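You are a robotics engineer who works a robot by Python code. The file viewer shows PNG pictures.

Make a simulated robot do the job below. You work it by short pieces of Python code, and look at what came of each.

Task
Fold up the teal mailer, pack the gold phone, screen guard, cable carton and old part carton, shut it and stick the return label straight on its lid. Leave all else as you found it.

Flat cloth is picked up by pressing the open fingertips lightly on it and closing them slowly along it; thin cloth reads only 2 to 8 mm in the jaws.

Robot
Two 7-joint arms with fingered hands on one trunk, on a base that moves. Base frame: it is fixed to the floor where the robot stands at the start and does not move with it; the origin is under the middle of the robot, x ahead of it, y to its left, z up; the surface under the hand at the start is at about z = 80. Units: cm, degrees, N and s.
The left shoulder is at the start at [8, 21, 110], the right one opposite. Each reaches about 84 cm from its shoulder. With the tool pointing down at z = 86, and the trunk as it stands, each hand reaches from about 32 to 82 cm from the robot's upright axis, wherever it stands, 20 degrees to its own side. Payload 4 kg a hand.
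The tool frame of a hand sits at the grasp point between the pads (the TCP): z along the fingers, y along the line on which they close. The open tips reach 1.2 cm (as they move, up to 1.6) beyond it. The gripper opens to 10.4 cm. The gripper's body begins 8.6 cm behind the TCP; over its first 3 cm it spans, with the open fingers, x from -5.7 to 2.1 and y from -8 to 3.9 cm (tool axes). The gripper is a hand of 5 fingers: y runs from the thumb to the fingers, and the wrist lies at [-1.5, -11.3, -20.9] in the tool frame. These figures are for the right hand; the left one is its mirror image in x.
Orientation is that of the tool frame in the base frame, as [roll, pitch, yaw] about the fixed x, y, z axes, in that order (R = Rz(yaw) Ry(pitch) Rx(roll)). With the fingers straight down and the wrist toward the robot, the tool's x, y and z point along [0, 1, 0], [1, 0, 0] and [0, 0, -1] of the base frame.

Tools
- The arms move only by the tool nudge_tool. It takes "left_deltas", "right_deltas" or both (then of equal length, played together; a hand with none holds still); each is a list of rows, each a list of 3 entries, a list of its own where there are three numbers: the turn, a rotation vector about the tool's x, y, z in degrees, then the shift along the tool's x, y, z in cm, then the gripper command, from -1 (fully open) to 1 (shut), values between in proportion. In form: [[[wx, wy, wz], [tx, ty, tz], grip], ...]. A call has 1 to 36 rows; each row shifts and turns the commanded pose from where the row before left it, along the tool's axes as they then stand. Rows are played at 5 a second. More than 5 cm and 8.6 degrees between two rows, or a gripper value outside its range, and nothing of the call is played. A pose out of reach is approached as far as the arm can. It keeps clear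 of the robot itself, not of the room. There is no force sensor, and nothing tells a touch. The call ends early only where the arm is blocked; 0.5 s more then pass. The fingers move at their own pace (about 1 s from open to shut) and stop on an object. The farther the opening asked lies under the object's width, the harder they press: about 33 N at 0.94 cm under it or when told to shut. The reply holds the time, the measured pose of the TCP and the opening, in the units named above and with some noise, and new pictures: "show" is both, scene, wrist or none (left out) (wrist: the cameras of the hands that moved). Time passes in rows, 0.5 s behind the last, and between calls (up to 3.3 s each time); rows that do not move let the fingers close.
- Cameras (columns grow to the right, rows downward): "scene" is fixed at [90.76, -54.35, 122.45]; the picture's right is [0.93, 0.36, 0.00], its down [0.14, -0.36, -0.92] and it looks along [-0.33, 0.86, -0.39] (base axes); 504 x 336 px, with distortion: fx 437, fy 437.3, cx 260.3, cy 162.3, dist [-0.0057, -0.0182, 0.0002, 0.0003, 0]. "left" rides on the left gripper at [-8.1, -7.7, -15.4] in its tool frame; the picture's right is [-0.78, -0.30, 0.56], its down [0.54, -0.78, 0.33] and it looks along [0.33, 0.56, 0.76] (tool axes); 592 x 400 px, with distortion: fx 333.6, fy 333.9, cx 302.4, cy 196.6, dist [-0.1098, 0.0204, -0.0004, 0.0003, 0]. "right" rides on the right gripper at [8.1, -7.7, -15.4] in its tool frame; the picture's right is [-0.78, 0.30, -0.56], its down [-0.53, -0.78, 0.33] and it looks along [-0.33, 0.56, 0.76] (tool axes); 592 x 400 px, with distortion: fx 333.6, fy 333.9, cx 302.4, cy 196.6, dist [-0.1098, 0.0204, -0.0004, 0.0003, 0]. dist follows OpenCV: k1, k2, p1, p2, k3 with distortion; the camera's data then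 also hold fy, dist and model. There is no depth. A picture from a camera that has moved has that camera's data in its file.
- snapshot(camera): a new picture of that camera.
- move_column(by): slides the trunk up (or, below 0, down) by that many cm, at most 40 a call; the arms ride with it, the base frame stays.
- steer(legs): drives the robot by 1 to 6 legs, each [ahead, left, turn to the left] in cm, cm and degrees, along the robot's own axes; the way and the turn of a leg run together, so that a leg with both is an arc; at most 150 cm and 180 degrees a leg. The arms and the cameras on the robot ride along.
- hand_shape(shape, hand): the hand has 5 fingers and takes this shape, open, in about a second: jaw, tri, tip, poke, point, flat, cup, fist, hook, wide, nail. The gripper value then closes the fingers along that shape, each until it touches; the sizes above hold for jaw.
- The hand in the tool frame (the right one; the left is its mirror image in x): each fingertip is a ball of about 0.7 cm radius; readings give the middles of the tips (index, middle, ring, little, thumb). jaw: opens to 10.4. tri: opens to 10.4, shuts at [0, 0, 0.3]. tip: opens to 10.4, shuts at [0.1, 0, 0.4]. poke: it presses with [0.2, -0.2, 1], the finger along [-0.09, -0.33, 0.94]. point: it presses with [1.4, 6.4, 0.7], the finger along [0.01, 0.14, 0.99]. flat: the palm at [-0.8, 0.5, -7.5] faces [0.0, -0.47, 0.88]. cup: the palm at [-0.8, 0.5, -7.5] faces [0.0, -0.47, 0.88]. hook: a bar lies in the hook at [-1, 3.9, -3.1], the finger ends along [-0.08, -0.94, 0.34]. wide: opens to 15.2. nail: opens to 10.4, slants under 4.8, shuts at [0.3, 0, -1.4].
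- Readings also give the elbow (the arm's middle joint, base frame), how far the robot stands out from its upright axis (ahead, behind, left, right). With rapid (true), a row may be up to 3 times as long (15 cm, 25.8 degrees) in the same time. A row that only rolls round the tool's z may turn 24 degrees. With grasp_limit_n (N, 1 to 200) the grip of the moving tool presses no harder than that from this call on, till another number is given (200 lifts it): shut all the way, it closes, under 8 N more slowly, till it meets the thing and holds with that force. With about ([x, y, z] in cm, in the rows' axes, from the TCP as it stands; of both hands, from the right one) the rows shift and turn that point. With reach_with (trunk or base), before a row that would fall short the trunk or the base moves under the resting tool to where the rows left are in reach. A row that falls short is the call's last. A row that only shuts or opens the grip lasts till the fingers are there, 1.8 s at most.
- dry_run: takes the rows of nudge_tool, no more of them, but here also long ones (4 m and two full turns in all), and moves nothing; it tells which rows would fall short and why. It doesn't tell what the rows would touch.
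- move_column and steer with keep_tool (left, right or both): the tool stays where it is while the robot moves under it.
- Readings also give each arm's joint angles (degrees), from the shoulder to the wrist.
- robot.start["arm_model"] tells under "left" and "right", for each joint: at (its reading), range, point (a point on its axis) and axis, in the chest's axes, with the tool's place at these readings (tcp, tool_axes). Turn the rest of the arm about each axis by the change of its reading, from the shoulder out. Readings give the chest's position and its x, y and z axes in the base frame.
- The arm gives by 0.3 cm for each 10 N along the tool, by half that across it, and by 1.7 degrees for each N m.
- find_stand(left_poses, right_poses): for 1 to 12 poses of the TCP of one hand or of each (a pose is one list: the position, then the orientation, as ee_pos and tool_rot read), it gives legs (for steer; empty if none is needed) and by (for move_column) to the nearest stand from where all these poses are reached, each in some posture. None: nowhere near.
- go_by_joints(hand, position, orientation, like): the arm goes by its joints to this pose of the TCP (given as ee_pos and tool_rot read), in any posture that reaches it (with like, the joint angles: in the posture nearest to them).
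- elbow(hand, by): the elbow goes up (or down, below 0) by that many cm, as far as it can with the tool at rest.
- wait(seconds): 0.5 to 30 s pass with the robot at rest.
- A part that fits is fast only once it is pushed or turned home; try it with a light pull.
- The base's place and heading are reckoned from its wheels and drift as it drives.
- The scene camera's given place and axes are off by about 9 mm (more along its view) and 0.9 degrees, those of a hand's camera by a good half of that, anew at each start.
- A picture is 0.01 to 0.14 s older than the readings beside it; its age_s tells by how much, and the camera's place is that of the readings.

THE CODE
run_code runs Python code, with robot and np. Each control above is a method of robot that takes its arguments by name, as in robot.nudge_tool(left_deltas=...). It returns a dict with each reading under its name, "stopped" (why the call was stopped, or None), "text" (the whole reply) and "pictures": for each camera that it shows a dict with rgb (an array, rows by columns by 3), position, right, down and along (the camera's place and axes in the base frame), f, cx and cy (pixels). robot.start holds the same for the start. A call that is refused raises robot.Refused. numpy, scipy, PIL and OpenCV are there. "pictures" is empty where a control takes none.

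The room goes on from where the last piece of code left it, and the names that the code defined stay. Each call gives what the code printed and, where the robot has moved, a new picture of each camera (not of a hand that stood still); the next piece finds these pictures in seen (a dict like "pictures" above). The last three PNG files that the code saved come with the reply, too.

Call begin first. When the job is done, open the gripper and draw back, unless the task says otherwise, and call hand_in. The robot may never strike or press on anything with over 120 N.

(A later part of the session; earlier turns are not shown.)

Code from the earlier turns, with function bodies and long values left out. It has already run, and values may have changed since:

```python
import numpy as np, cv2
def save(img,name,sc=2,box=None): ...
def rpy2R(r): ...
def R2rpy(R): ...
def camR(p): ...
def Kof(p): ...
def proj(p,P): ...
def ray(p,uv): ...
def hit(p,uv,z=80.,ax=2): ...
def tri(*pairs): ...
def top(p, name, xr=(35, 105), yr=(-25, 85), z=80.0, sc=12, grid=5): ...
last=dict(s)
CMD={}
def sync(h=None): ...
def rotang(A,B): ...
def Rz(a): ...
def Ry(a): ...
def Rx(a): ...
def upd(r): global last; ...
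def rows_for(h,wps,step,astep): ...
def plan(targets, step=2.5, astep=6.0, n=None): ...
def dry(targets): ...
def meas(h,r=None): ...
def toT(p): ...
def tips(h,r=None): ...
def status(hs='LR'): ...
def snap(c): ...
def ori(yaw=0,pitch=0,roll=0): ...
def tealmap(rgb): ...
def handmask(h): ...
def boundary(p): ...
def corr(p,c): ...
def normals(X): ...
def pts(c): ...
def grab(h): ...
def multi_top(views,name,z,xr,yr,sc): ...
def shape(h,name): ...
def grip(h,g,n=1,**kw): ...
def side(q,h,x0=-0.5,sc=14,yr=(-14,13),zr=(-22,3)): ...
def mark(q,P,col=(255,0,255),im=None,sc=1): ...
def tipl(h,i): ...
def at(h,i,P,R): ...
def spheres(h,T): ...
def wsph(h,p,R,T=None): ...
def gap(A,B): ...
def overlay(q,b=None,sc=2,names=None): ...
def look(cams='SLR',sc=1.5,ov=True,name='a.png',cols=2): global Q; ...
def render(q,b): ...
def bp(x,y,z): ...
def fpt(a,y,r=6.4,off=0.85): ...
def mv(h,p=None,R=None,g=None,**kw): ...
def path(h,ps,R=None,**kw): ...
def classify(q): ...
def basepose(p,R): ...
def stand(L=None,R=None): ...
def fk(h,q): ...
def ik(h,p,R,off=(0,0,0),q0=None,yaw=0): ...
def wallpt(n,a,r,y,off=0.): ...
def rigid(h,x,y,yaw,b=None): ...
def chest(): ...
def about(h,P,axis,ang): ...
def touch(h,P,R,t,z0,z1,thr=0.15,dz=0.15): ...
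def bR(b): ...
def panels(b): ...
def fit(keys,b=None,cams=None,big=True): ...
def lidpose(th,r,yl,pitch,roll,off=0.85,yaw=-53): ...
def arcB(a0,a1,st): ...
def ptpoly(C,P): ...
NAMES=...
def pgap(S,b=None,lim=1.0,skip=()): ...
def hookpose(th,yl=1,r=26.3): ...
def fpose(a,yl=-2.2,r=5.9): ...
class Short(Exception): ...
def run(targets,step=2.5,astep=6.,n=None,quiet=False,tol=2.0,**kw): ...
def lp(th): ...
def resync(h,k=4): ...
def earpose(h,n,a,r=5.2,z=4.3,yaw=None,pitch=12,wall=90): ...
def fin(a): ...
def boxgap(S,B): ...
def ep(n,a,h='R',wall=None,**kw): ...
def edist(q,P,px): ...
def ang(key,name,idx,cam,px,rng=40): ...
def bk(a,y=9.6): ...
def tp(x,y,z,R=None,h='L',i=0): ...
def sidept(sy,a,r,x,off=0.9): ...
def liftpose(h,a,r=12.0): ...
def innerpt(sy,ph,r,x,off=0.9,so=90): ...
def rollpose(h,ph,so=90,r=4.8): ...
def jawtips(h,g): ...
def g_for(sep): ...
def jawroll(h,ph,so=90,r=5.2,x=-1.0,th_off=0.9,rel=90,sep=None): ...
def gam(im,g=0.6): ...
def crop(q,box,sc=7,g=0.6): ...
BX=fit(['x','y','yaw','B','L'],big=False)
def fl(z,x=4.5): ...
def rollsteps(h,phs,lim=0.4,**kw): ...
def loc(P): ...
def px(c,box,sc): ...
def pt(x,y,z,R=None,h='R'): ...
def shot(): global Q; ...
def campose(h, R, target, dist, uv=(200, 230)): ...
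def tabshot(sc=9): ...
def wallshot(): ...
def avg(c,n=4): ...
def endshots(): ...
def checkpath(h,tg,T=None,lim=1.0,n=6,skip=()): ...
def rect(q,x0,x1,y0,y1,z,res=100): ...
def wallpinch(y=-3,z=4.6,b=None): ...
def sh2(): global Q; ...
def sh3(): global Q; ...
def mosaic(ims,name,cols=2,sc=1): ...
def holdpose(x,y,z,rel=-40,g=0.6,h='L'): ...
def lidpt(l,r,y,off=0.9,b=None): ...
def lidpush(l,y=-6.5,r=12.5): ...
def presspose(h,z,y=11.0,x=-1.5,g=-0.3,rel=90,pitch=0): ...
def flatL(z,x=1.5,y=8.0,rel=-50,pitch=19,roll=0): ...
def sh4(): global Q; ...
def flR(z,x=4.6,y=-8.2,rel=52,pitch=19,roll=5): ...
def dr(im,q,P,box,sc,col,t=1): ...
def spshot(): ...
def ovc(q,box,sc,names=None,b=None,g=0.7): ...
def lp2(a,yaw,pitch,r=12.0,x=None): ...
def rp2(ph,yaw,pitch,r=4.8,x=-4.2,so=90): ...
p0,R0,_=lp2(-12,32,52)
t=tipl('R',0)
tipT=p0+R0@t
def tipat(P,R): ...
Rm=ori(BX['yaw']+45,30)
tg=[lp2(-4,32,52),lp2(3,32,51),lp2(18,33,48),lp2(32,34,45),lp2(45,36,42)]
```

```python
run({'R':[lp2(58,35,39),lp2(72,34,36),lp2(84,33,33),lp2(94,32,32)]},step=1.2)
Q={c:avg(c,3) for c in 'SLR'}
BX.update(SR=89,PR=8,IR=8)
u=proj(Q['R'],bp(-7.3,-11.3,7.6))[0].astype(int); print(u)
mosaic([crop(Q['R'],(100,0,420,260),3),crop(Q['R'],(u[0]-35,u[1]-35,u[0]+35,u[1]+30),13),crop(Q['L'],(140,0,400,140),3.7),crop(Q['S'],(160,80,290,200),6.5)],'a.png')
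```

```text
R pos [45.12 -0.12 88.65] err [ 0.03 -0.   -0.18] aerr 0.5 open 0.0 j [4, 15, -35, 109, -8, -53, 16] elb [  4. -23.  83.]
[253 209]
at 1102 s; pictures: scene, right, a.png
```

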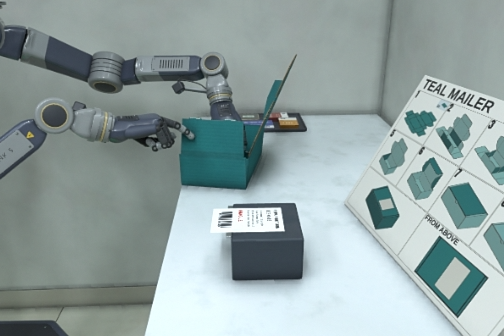

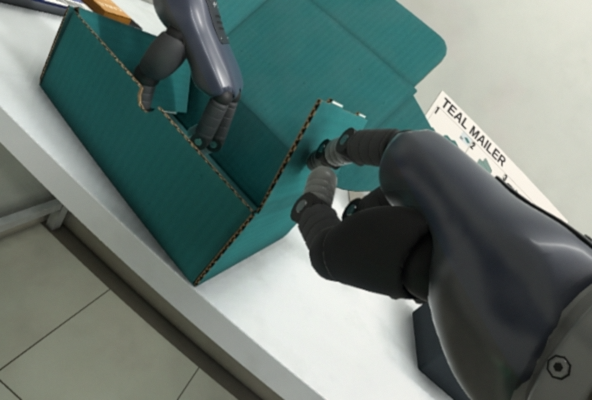

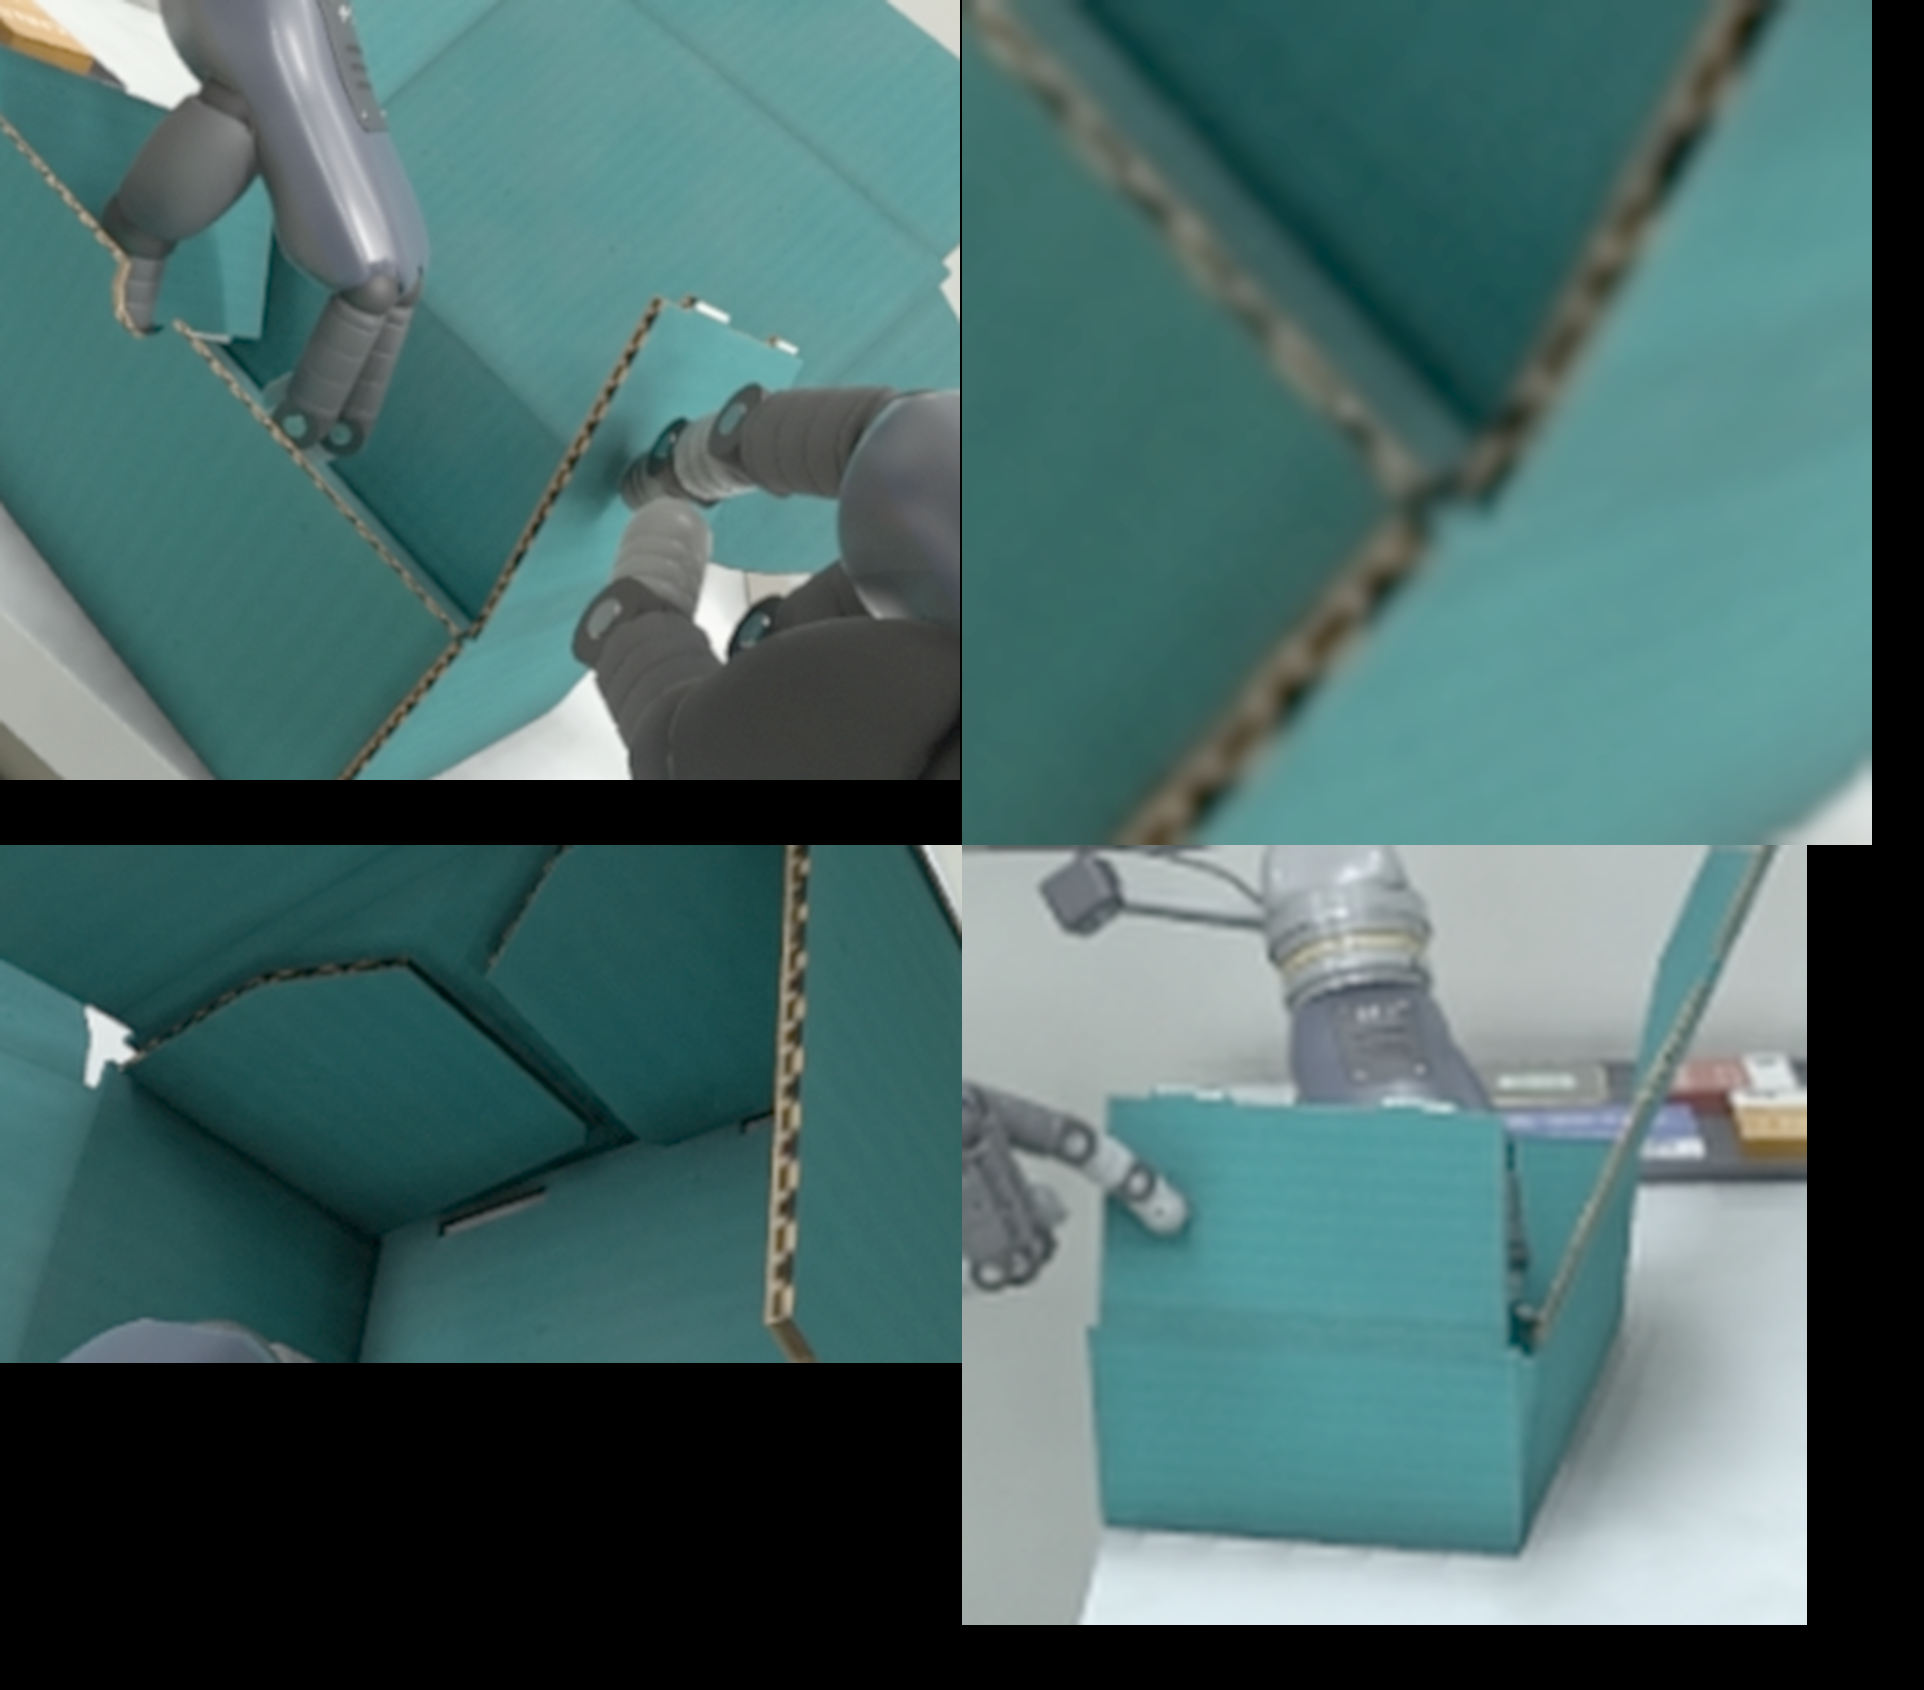

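```python
SL_=wsph('L',*meas('L'))
for ph in (60,80,100,120,140): print(ph,pgap(SL_,{**BX,'SR':90,'PR':ph/2,'IR':ph/2},lim=2.5,skip=('base',)))
def prof(h='R',sy=-1,x=-7.1,n=3,res=130):
    # rectified y-z profile at plane x
    q=avg(h,n); ys=np.arange(13.0,8.0,-1/res)*sy; zs=np.arange(10.5,5.8,-1/res)
    if sy<0: ys=ys[::-1]
    Y,Z=np.meshgrid(ys,zs); P=np.stack([np.full_like(Y,x),Y,Z],-1).reshape(-1,3)@Rz(BX['yaw']).T+bp(0,0,0)
    u=proj(q,P).reshape(*Y.shape,2).astype(np.float32)
    Q[h]=q
    return gam(cv2.remap(q['rgb'],u[...,0],u[...,1],cv2.INTER_LANCZOS4),0.7)
ims=[prof()]
for ph,yaw,pitch in((25,33,32),(45,33,30),(65,32,27)):
    run({'R':[rp2(ph,yaw,pitch,r=4.2)]},step=0.8,quiet=True); print(ph,np.round(meas('R')[0]-CMD['R'][0],2),loc(Q['R']['position']))
    ims.append(prof())
Q['L']=avg('L',2); ims.append(crop(Q['L'],(140,0,400,180),2.5)); ims.append(crop(Q['R'],(160,60,420,300),2.5))
mosaic(ims,'a.png',cols=3)
```

```text
60 {'F': (2.4, 'th2'), 'IL': (1.3, 'th2')}
80 {'F': (2.4, 'th2'), 'IL': (1.3, 'th2'), 'IR': (1.9, 'ix0')}
100 {'F': (2.4, 'th2'), 'IL': (1.3, 'th2'), 'IR': (1.0, 'ix1')}
120 {'F': (2.4, 'th2'), 'IL': (1.3, 'th2'), 'IR': (1.3, 'ix2')}
140 {'F': (2.4, 'th2'), 'IL': (1.3, 'th2')}
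25 [ 0.11 -0.1  -0.06] [-25.39 -16.53  17.52]
45 [ 0.01 -0.12 -0.07] [-25.04 -15.68  18.07]
65 [ 0.16 -0.24 -0.02] [-24.82 -13.98  18.08]
at 1105 s; pictures: scene, right, a.png
```

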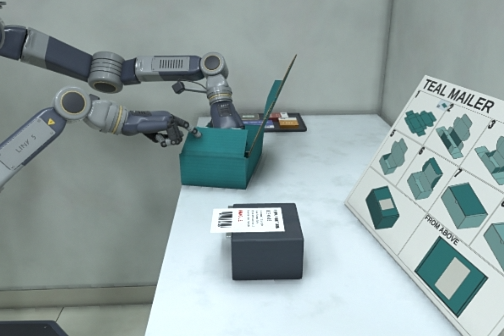

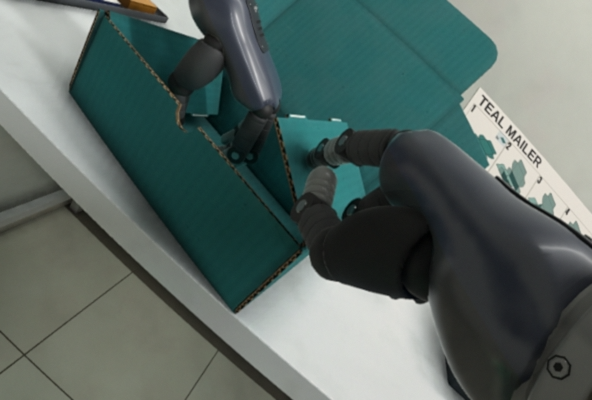

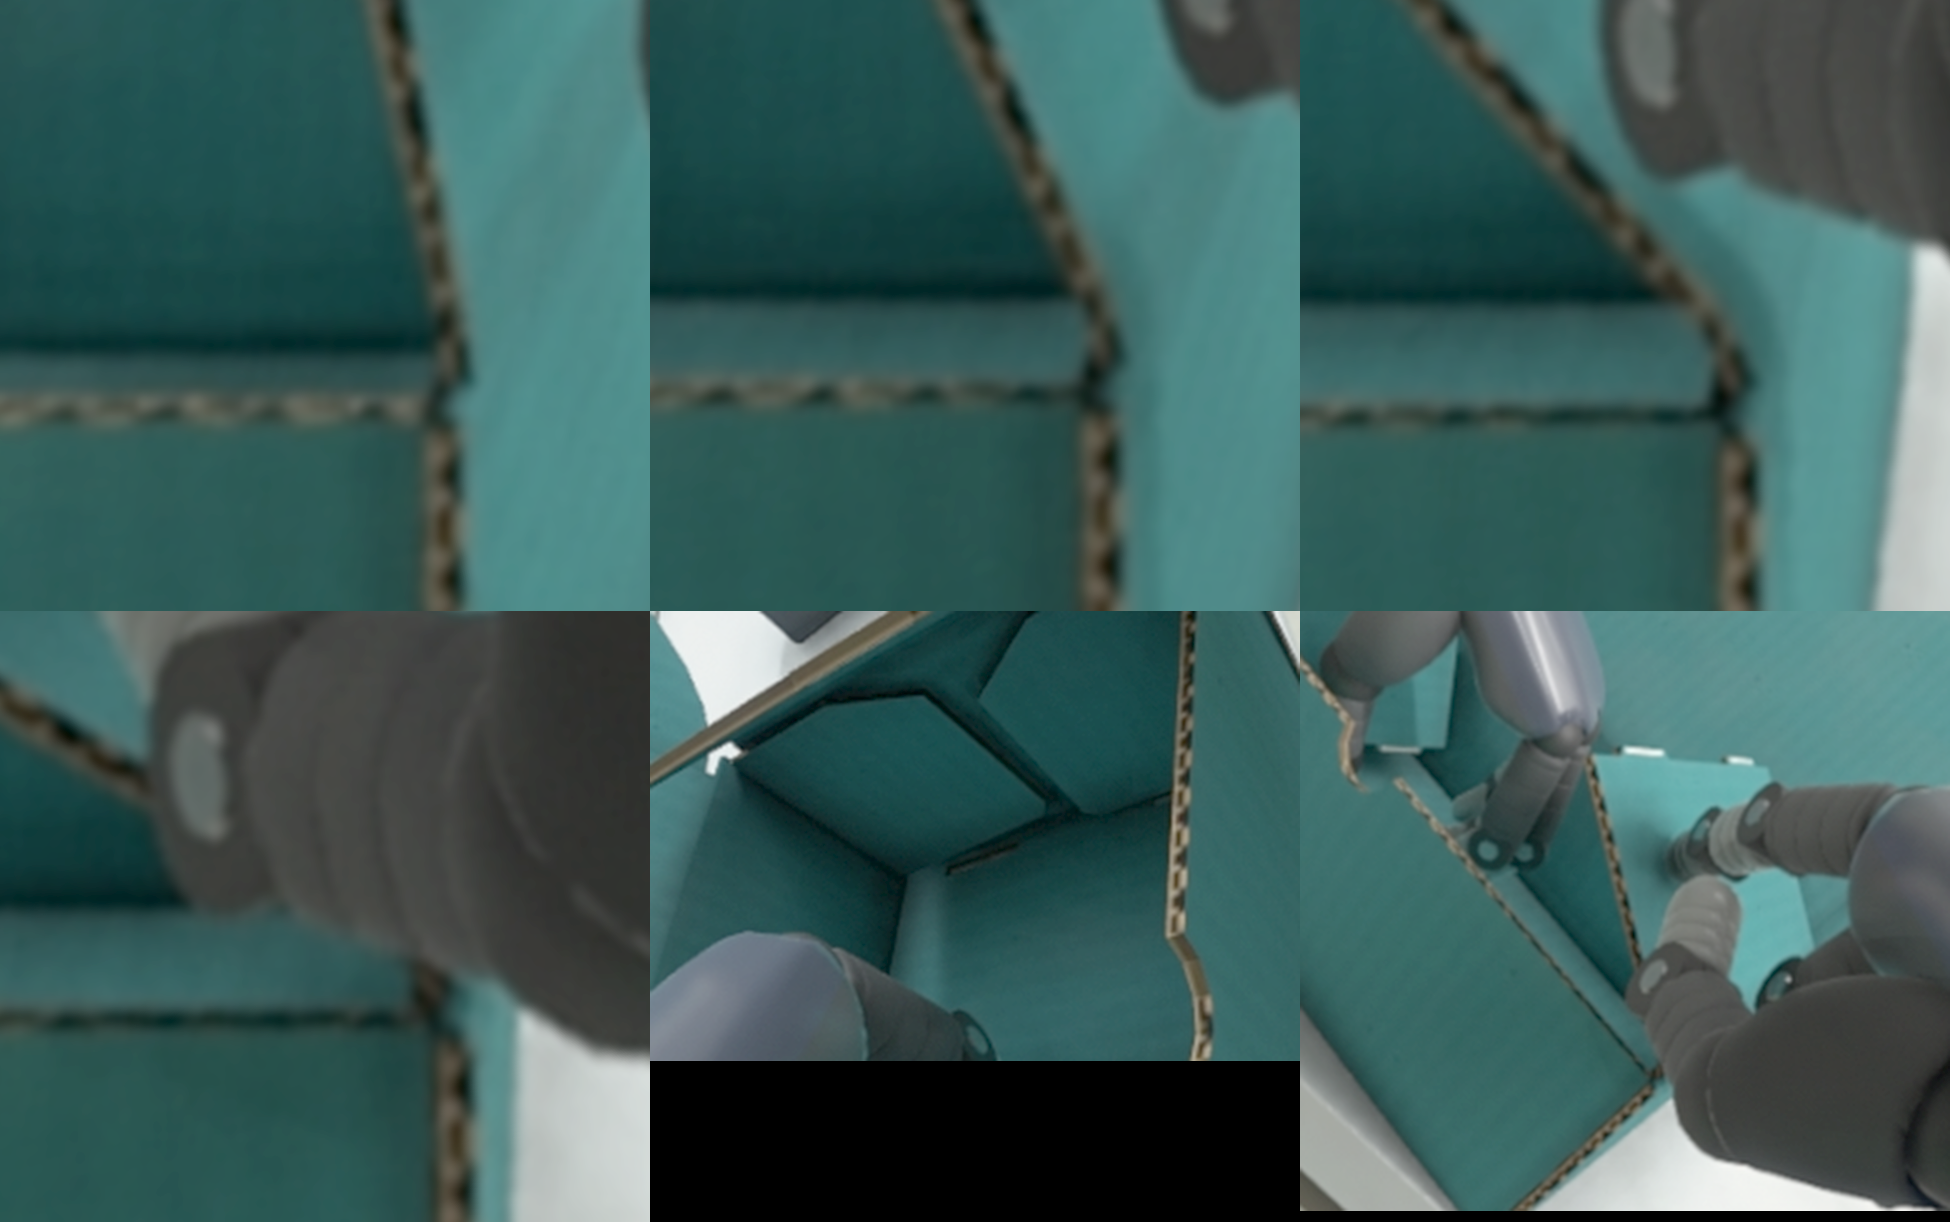

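```python
def pix(h,p,R,P):
    q=dict(Q[h]); D=R@q['tR'].T
    q['position']=p+D@(q['position']-q['tp'])
    for k in('right','down','along'): q[k]=D@np.array(q[k])
    return np.round(proj(q,P)[0]).astype(int).tolist(),loc(q['position']).tolist()
def rp3(ph,yaw,pitch,roll=0,r=4.2,x=-4.2,so=90):
    R=ori(BX['yaw']+yaw,pitch,roll); return (innerpt(-1,ph,r,x,so=so)-R@tipl('R',0),R,None)
print(pix('R',*CMD['R'],bp(-7.1,-11.3,7.8)))
for ph in (65,100):
  for yaw,pitch,roll,r,x in((32,27,0,4.2,-4.2),(15,27,0,4.2,-4.2),(0,27,0,4.2,-4.2),(32,27,0,2.0,-3),(20,27,0,2.0,-3),(15,35,0,2.0,-4),(32,27,0,2.0,0),(15,27,0,2.0,0)):
    p,R,_=rp3(ph,yaw,pitch,roll,r,x); S=wsph('R',p,R)
    print(ph,yaw,pitch,r,x,pix('R',p,R,bp(-7.1,-11.3,7.8)),pgap(S,{**BX,'SR':90,'PR':ph/2,'IR':ph/2}),gap(S,SL_)[0])
```

```text
([308, 244], [-24.81, -12.14, 18.15])
65 32 27 4.2 -4.2 ([305, 241], [-24.68, -12.37, 18.14]) {'IR': (0.0, 'ix5')} 6.1
65 15 27 4.2 -4.2 ([319, 244], [-25.14, -6.18, 18.14]) {'IR': (0.0, 'ix5')} 6.1
65 0 27 4.2 -4.2 ([329, 242], [-24.03, -0.82, 18.14]) {'IR': (0.0, 'ix5')} 6.1
65 32 27 2.0 -3 ([284, 211], [-23.48, -14.37, 17.21]) {'IR': (0.0, 'ix5')} 7.2
65 20 27 2.0 -3 ([296, 220], [-24.0, -10.01, 17.21]) {'IR': (0.0, 'ix5')} 7.2
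65 15 35 2.0 -4 ([310, 213], [-25.76, -8.4, 14.38]) {'IR': (0.0, 'ix5')} 7.6
65 32 27 2.0 0 ([255, 224], [-20.48, -14.37, 17.21]) {'IR': (0.0, 'ix5')} 6.8
65 15 27 2.0 0 ([288, 251], [-20.94, -8.18, 17.21]) {'F': (0.9, 'th2'), 'SR': (0.7, 'th2'), 'PR': (0.6, 'th2'), 'IR': (0.0, 'ix5')} 6.8
100 32 27 4.2 -4.2 ([345, 229], [-24.68, -11.36, 15.57]) {'F': (0.6, 'md2'), 'FR': (0.8, 'md2'), 'SR': (0.4, 'md2'), 'PR': (0.0, 'md2'), 'IR': (0.0, 'md2')} 4.8
100 15 27 4.2 -4.2 ([359, 230], [-25.14, -5.17, 15.57]) {'F': (0.6, 'md2'), 'SR': (0.9, 'md2'), 'PR': (0.4, 'md2'), 'IR': (0.0, 'ix5')} 4.8
100 0 27 4.2 -4.2 ([367, 227], [-24.03, 0.2, 15.57]) {'IR': (0.0, 'ix5')} 4.8
100 32 27 2.0 -3 ([307, 209], [-23.48, -13.53, 15.96]) {'F': (0.7, 'th4'), 'FR': (0.9, 'th4'), 'SR': (0.5, 'th4'), 'PR': (0.4, 'th4'), 'IR': (0.0, 'ix5')} 6.1
100 20 27 2.0 -3 ([321, 217], [-24.0, -9.17, 15.96]) {'F': (0.8, 'th4'), 'SR': (0.8, 'th4'), 'PR': (0.5, 'th4'), 'IR': (0.0, 'ix5')} 6.1
100 15 35 2.0 -4 ([335, 207], [-25.76, -7.56, 13.12]) {'F': (0.7, 'th5'), 'FR': (1.0, 'md2'), 'SR': (0.5, 'md2'), 'PR': (0.7, 'md2'), 'IR': (0.0, 'ix5')} 6.5
100 32 27 2.0 0 ([282, 222], [-20.48, -13.53, 15.96]) {'SR': (0.5, 'th3'), 'PR': (0.3, 'th4'), 'IR': (0.0, 'ix5')} 5.6
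100 15 27 2.0 0 ([317, 247], [-20.94, -7.33, 15.96]) {'F': (-0.4, 'th2'), 'FR': (-0.2, 'th2'), 'SR': (-0.5, 'th2'), 'PR': (-0.4, 'th3'), 'IR': (-0.4, 'th3')} 5.6
at 1105 s; pictures: none, as the robot has not moved
```

```python
ims=[]
for ph,yaw,pitch,r,x in((62,34,25,2.3,0.3),(75,34,23,2.3,0.3),(90,35,20,2.3,0.5),(103,36,17,2.3,0.8)):
    tg=[rp3(ph,yaw,pitch,0,r,x)]; S=wsph('R',*tg[0][:2]); print(pgap(S,{**BX,'SR':90,'PR':ph/2,'IR':ph/2}))
    run({'R':tg},step=0.8,quiet=True); print(ph,np.round(meas('R')[0]-CMD['R'][0],2))
    ims.append(prof())
Q['L']=avg('L',2); ims.append(crop(Q['L'],(140,0,400,180),2.5)); ims.append(crop(Q['R'],(160,60,420,300),2.5))
mosaic(ims,'a.png',cols=3)
```

```text
{'IR': (0.0, 'ix5')}
62 [-0.12 -0.19  0.  ]
{'IR': (0.0, 'ix5')}
75 [-0.11 -0.34  0.11]
{'IR': (0.0, 'ix5')}
90 [-0.03 -0.18  0.02]
{'PR': (0.9, 'th4'), 'IR': (0.0, 'ix5')}
103 [-0.19  0.02  0.19]
at 1109 s; pictures: scene, right, a.png
```

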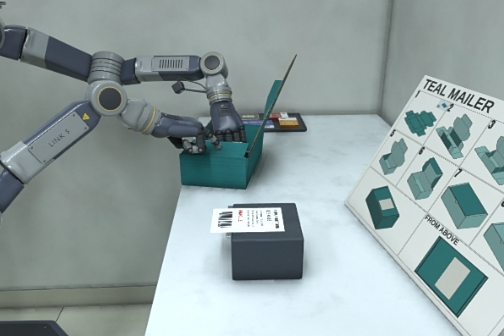

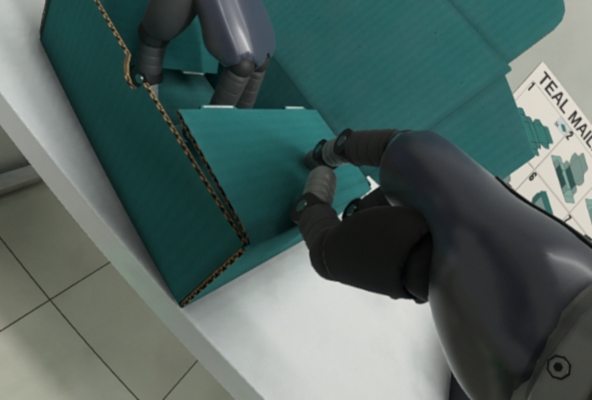

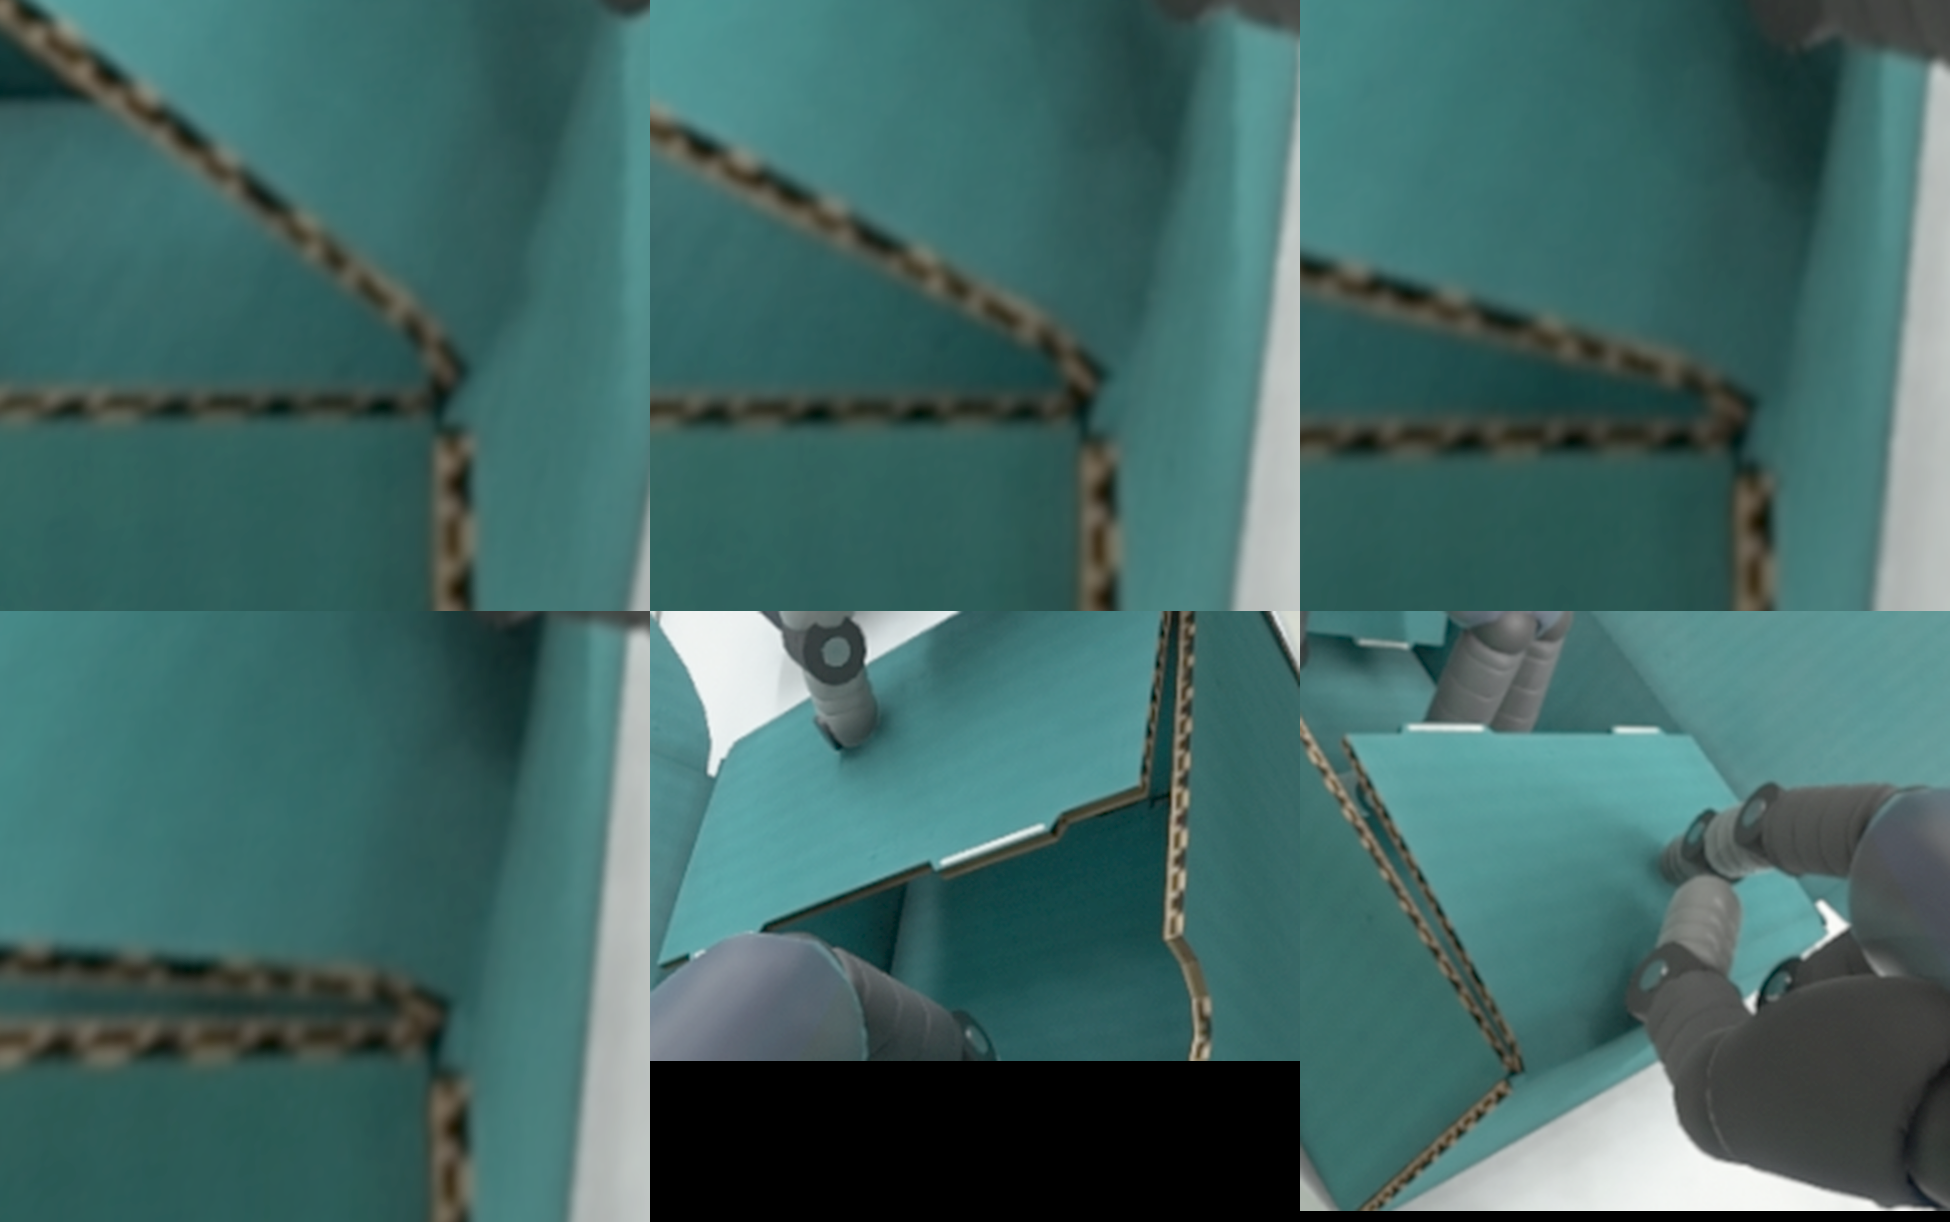

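```python
ims=[]
for dz in (0.3,0.3,0.3):
    mv('R',CMD['R'][0]+Rz(BX['yaw'])@np.array([0,-0.03,-dz]),step=0.3,quiet=True); print(np.round(meas('R')[0]-CMD['R'][0],2),loc(tips('R')[0]))
    ims.append(prof())
Q['L']=avg('L',4); ims.append(crop(Q['L'],(300,0,400,95),6.4)); ims.append(crop(Q['L'],(140,0,400,180),2.5)); ims.append(crop(Q['R'],(200,190,290,275),7))
mosaic(ims,'a.png',cols=3)
```

```text
[-0.15  0.14  0.19] [ 0.67 -8.53  8.28]
[0.05 0.08 0.43] [ 0.82 -8.5   8.19]
[0.01 0.16 0.22] [ 0.76 -8.47  7.68]
at 1111 s; pictures: scene, right, a.png
```

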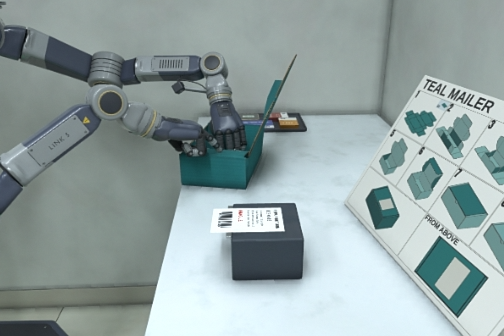

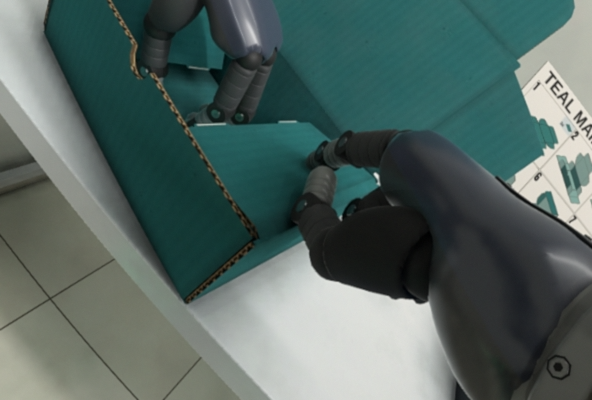

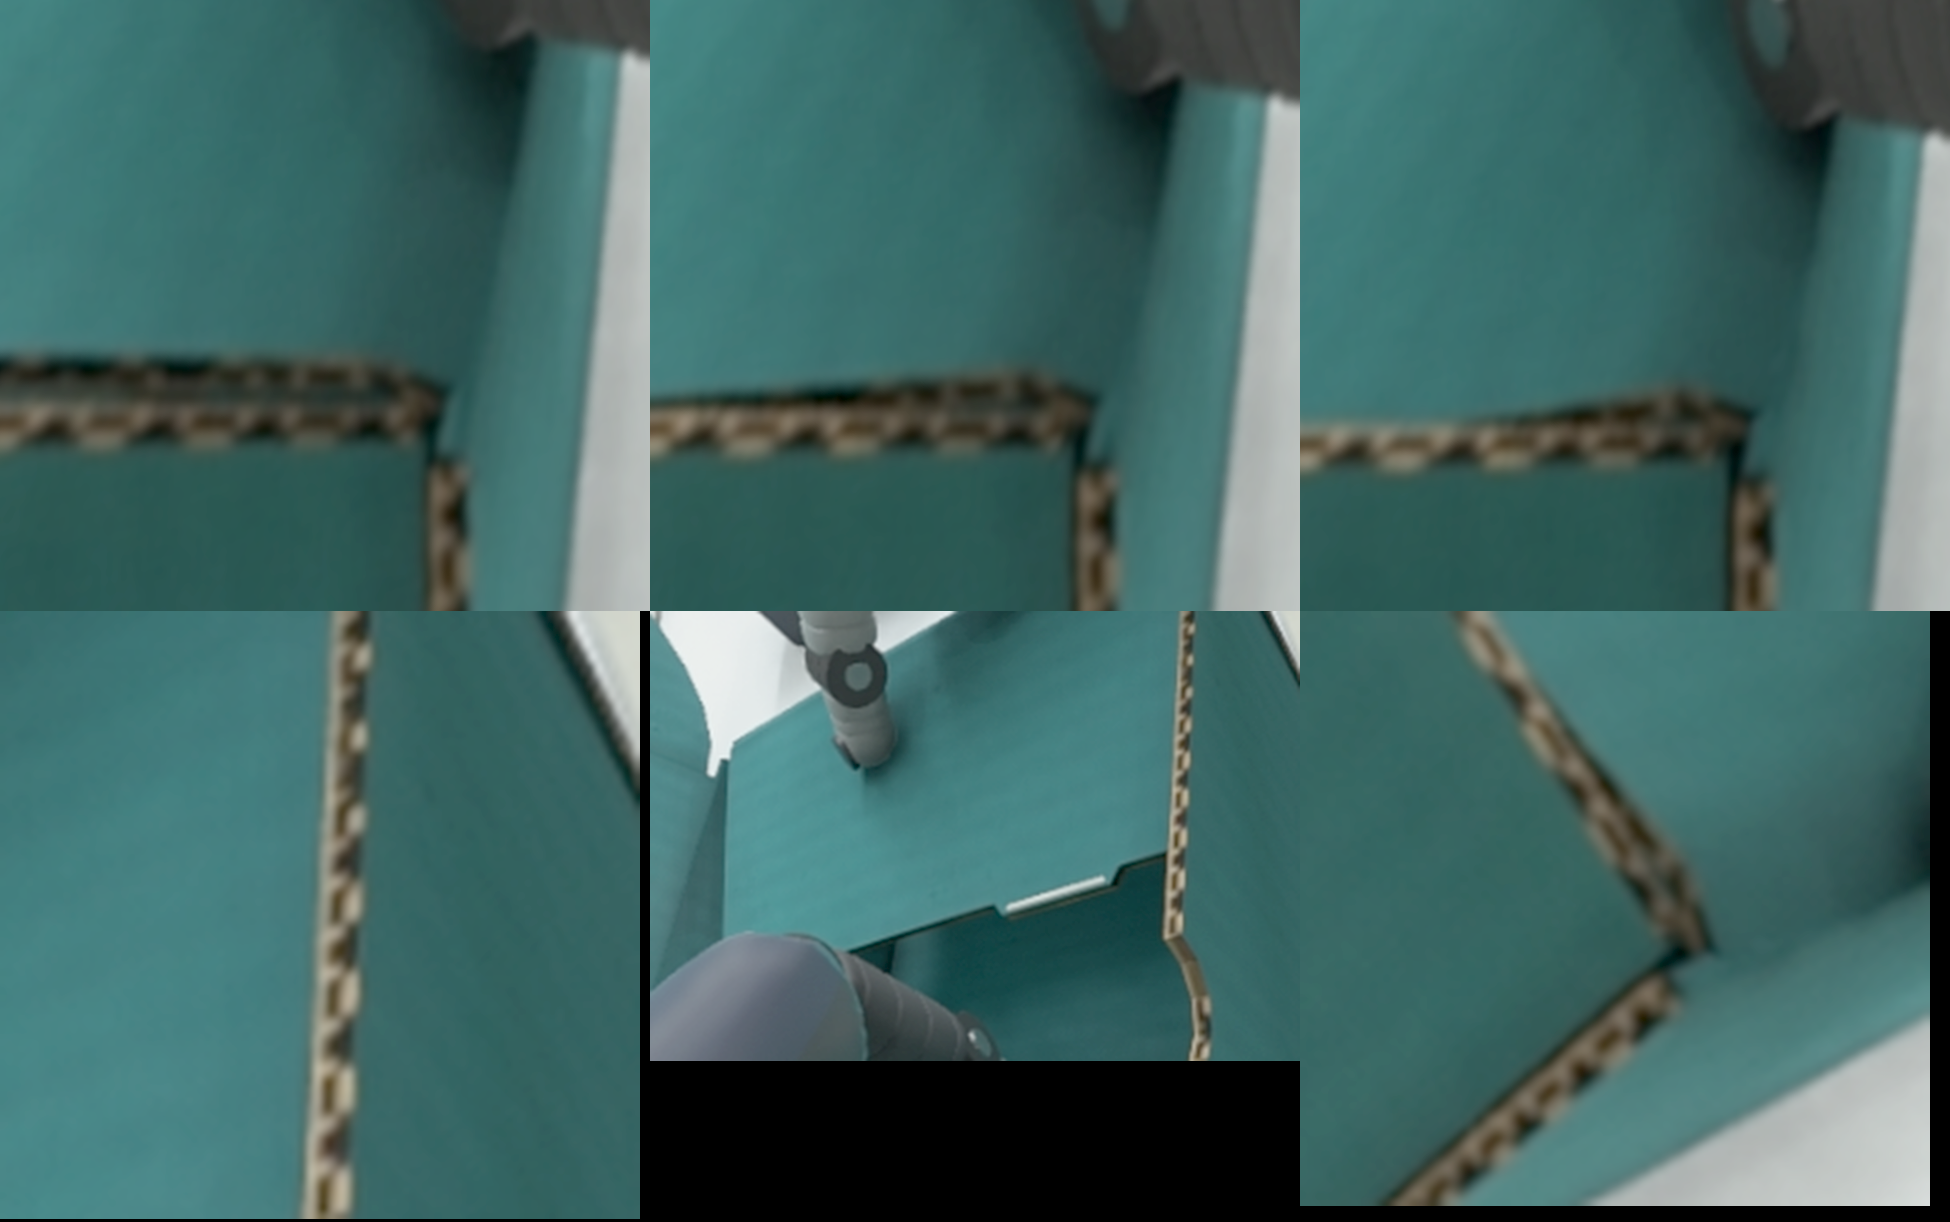

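```python
pR_press=CMD['R'][0].copy()
mv('R',pR_press+[0,0,1.3],step=0.4,quiet=True); print(np.round(meas('R')[0]-CMD['R'][0],2),loc(tips('R')[0]))
ims=[prof()]
S=wsph('L',*meas('L')); L_=loc(S[:,:3])
for n,l,r_ in zip(NAMES,L_,S[:,3]):
    if l[2]<12: print(n,l,r_,'front %.1f'%(l[0]-r_+7.35),'back %.1f'%(7.35-l[0]-r_))
Q['L']=avg('L',2); ims.append(Q['L']['rgb']); ims.append(Q['R']['rgb'])
mosaic(ims,'a.png',cols=3)
```

```text
[-0.08  0.07  0.  ] [ 0.71 -8.8   8.58]
tb1 [-3.36  4.51  9.54] 1.8 front 2.2 back 8.9
tb2 [-3.08  4.44 11.54] 2.0 front 2.3 back 8.4
palm [-1.59  2.06 11.54] 1.9 front 3.9 back 7.0
palm [-0.48 -0.07 10.15] 1.5 front 5.4 back 6.3
palm [ 0.09  2.95 11.53] 1.9 front 5.5 back 5.4
palm [ 1.2   0.82 10.13] 1.5 front 7.0 back 4.6
palm [ 1.85  3.89 11.51] 1.9 front 7.3 back 3.6
palm [ 2.97  1.76 10.12] 1.5 front 8.8 back 2.9
ix0 [-0.7  -1.09  8.27] 1.05 front 5.6 back 7.0
ix1 [-0.34 -1.68  6.78] 1.05 front 6.0 back 6.6
ix2 [ 0.02 -2.28  5.29] 1.05 front 6.3 back 6.3
ix3 [-0.4  -1.39  3.85] 1.0 front 5.9 back 6.8
ix4 [-0.83 -0.49  2.4 ] 0.9 front 5.6 back 7.3
ix5 [-1.19  0.27  1.17] 0.72 front 5.4 back 7.8
md0 [ 1.14 -0.56  8.21] 1.05 front 7.4 back 5.2
md1 [ 1.51 -1.27  6.65] 1.05 front 7.8 back 4.8
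md2 [ 1.88 -1.99  5.1 ] 1.05 front 8.2 back 4.4
md3 [ 1.33 -0.95  3.71] 1.0 front 7.7 back 5.0
md4 [0.78 0.09 2.32] 0.9 front 7.2 back 5.7
md5 [0.3  0.97 1.13] 0.72 front 6.9 back 6.3
rg0 [2.54 0.61 8.55] 1.05 front 8.8 back 3.8
rg1 [ 2.85 -0.02  7.07] 1.05 front 9.2 back 3.5
rg2 [ 3.16 -0.66  5.58] 1.05 front 9.5 back 3.1
rg3 [2.69 0.19 4.13] 1.0 front 9.0 back 3.7
rg4 [2.21 1.03 2.67] 0.9 front 8.7 back 4.2
rg5 [1.8  1.76 1.42] 0.72 front 8.4 back 4.8
lt0 [3.67 1.9  9.37] 1.05 front 10.0 back 2.6
lt1 [3.97 1.27 8.16] 1.05 front 10.3 back 2.3
lt2 [4.28 0.65 6.95] 1.05 front 10.6 back 2.0
lt3 [3.95 1.22 5.48] 1.0 front 10.3 back 2.4
lt4 [3.61 1.79 4.01] 0.9 front 10.1 back 2.8
lt5 [3.33 2.27 2.75] 0.72 front 10.0 back 3.3
th0 [-3.48  4.91  8.54] 1.3 front 2.6 back 9.5
th1 [-3.63  5.37  6.78] 1.3 front 2.4 back 9.7
th2 [-3.78  5.84  5.03] 1.3 front 2.3 back 9.8
th3 [-3.27  5.05  3.71] 1.0 front 3.1 back 9.6
th4 [-2.77  4.26  2.4 ] 0.9 front 3.7 back 9.2
th5 [-2.34  3.59  1.28] 0.72 front 4.3 back 9.0
at 1113 s; pictures: scene, right, a.png
```

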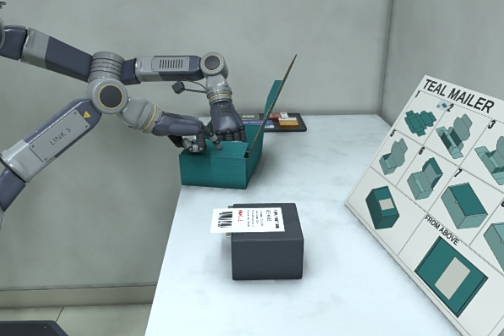

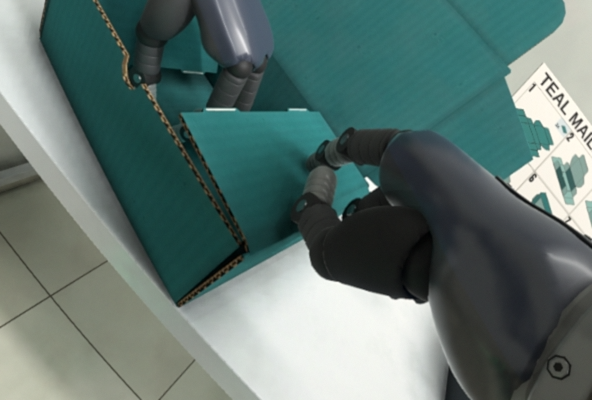

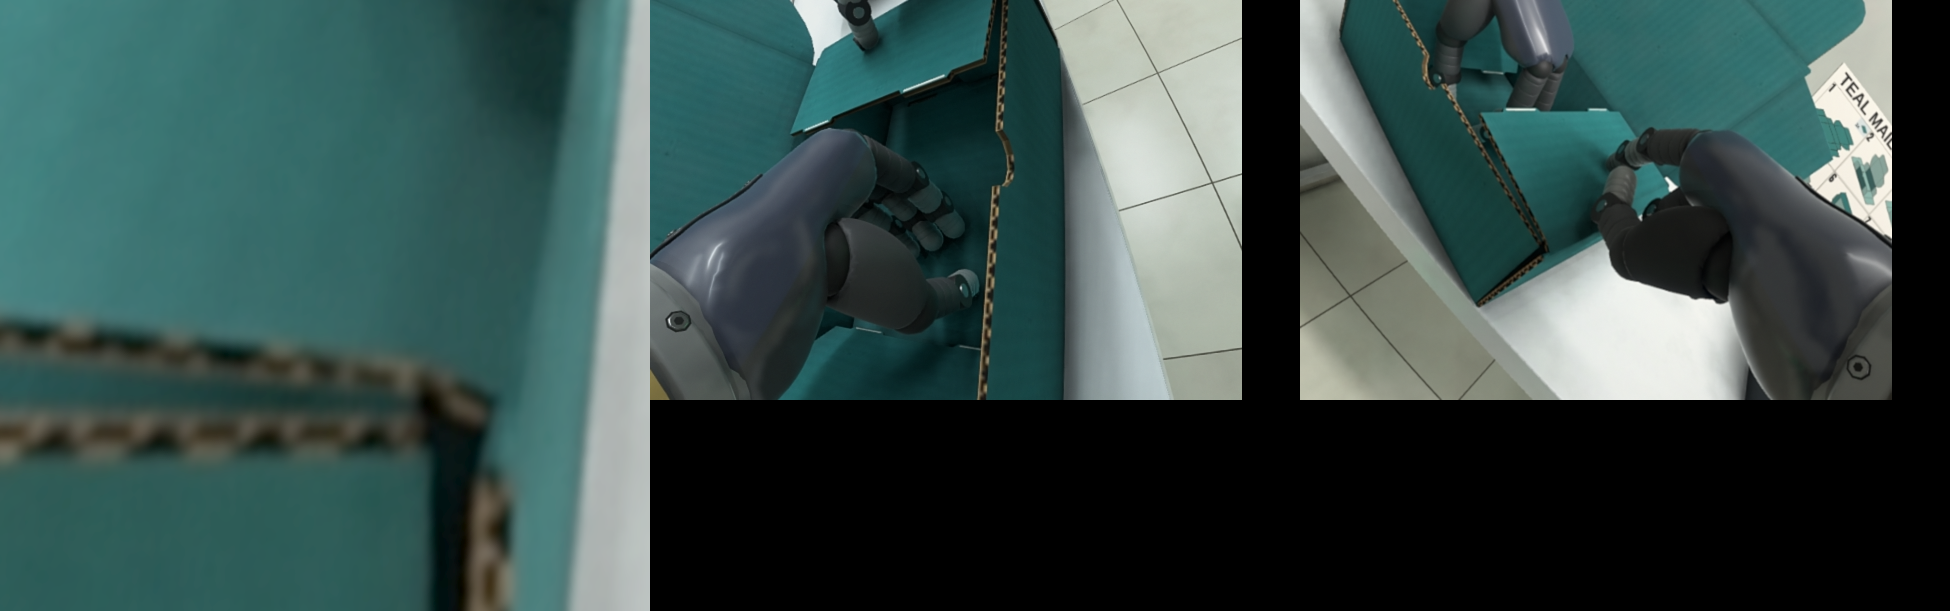

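```python
def ftop(q):
    # signed x of front wall top edge (at z=7.5) near y=-6..-9 from brown pixels
    im=rect(q,-9,-6,-9.5,-5.5,7.5,res=50).astype(float); br=(im[...,0]-im[...,1]).mean(1); xs=np.arange(-6,-9,-1/50)
    w=np.clip(br-br.min()-0.6*(br.max()-br.min()),0,None); return np.round(xs[:len(br)][br>br.max()-8],2)[[0,-1]]
print(ftop(Q['R']))
ims=[crop(Q['R'],(100,0,300,320),2)]
mv('L',*holdpose(-1.6,2.0,2.0,rel=-62),step=0.5,quiet=True)
for x in (-3.2,-3.6,-4.0):
    mv('L',*holdpose(x,2.0,2.0,rel=-62),step=0.5,quiet=True); q=avg('R',2); print(x,ftop(q),np.round(meas('L')[0]-CMD['L'][0],2)); ims.append(crop(q,(100,0,300,320),2))
mosaic(ims,'a.png',cols=4)
```

```text
[-7.3  -7.48]
-3.2 [-7.3  -7.46] [ 0.2   0.29 -0.07]
-3.6 [-7.2  -7.36] [ 0.13  0.08 -0.08]
-4.0 [-7.2  -7.36] [0.17 0.1  0.1 ]
at 1116 s; pictures: scene, left, a.png
```

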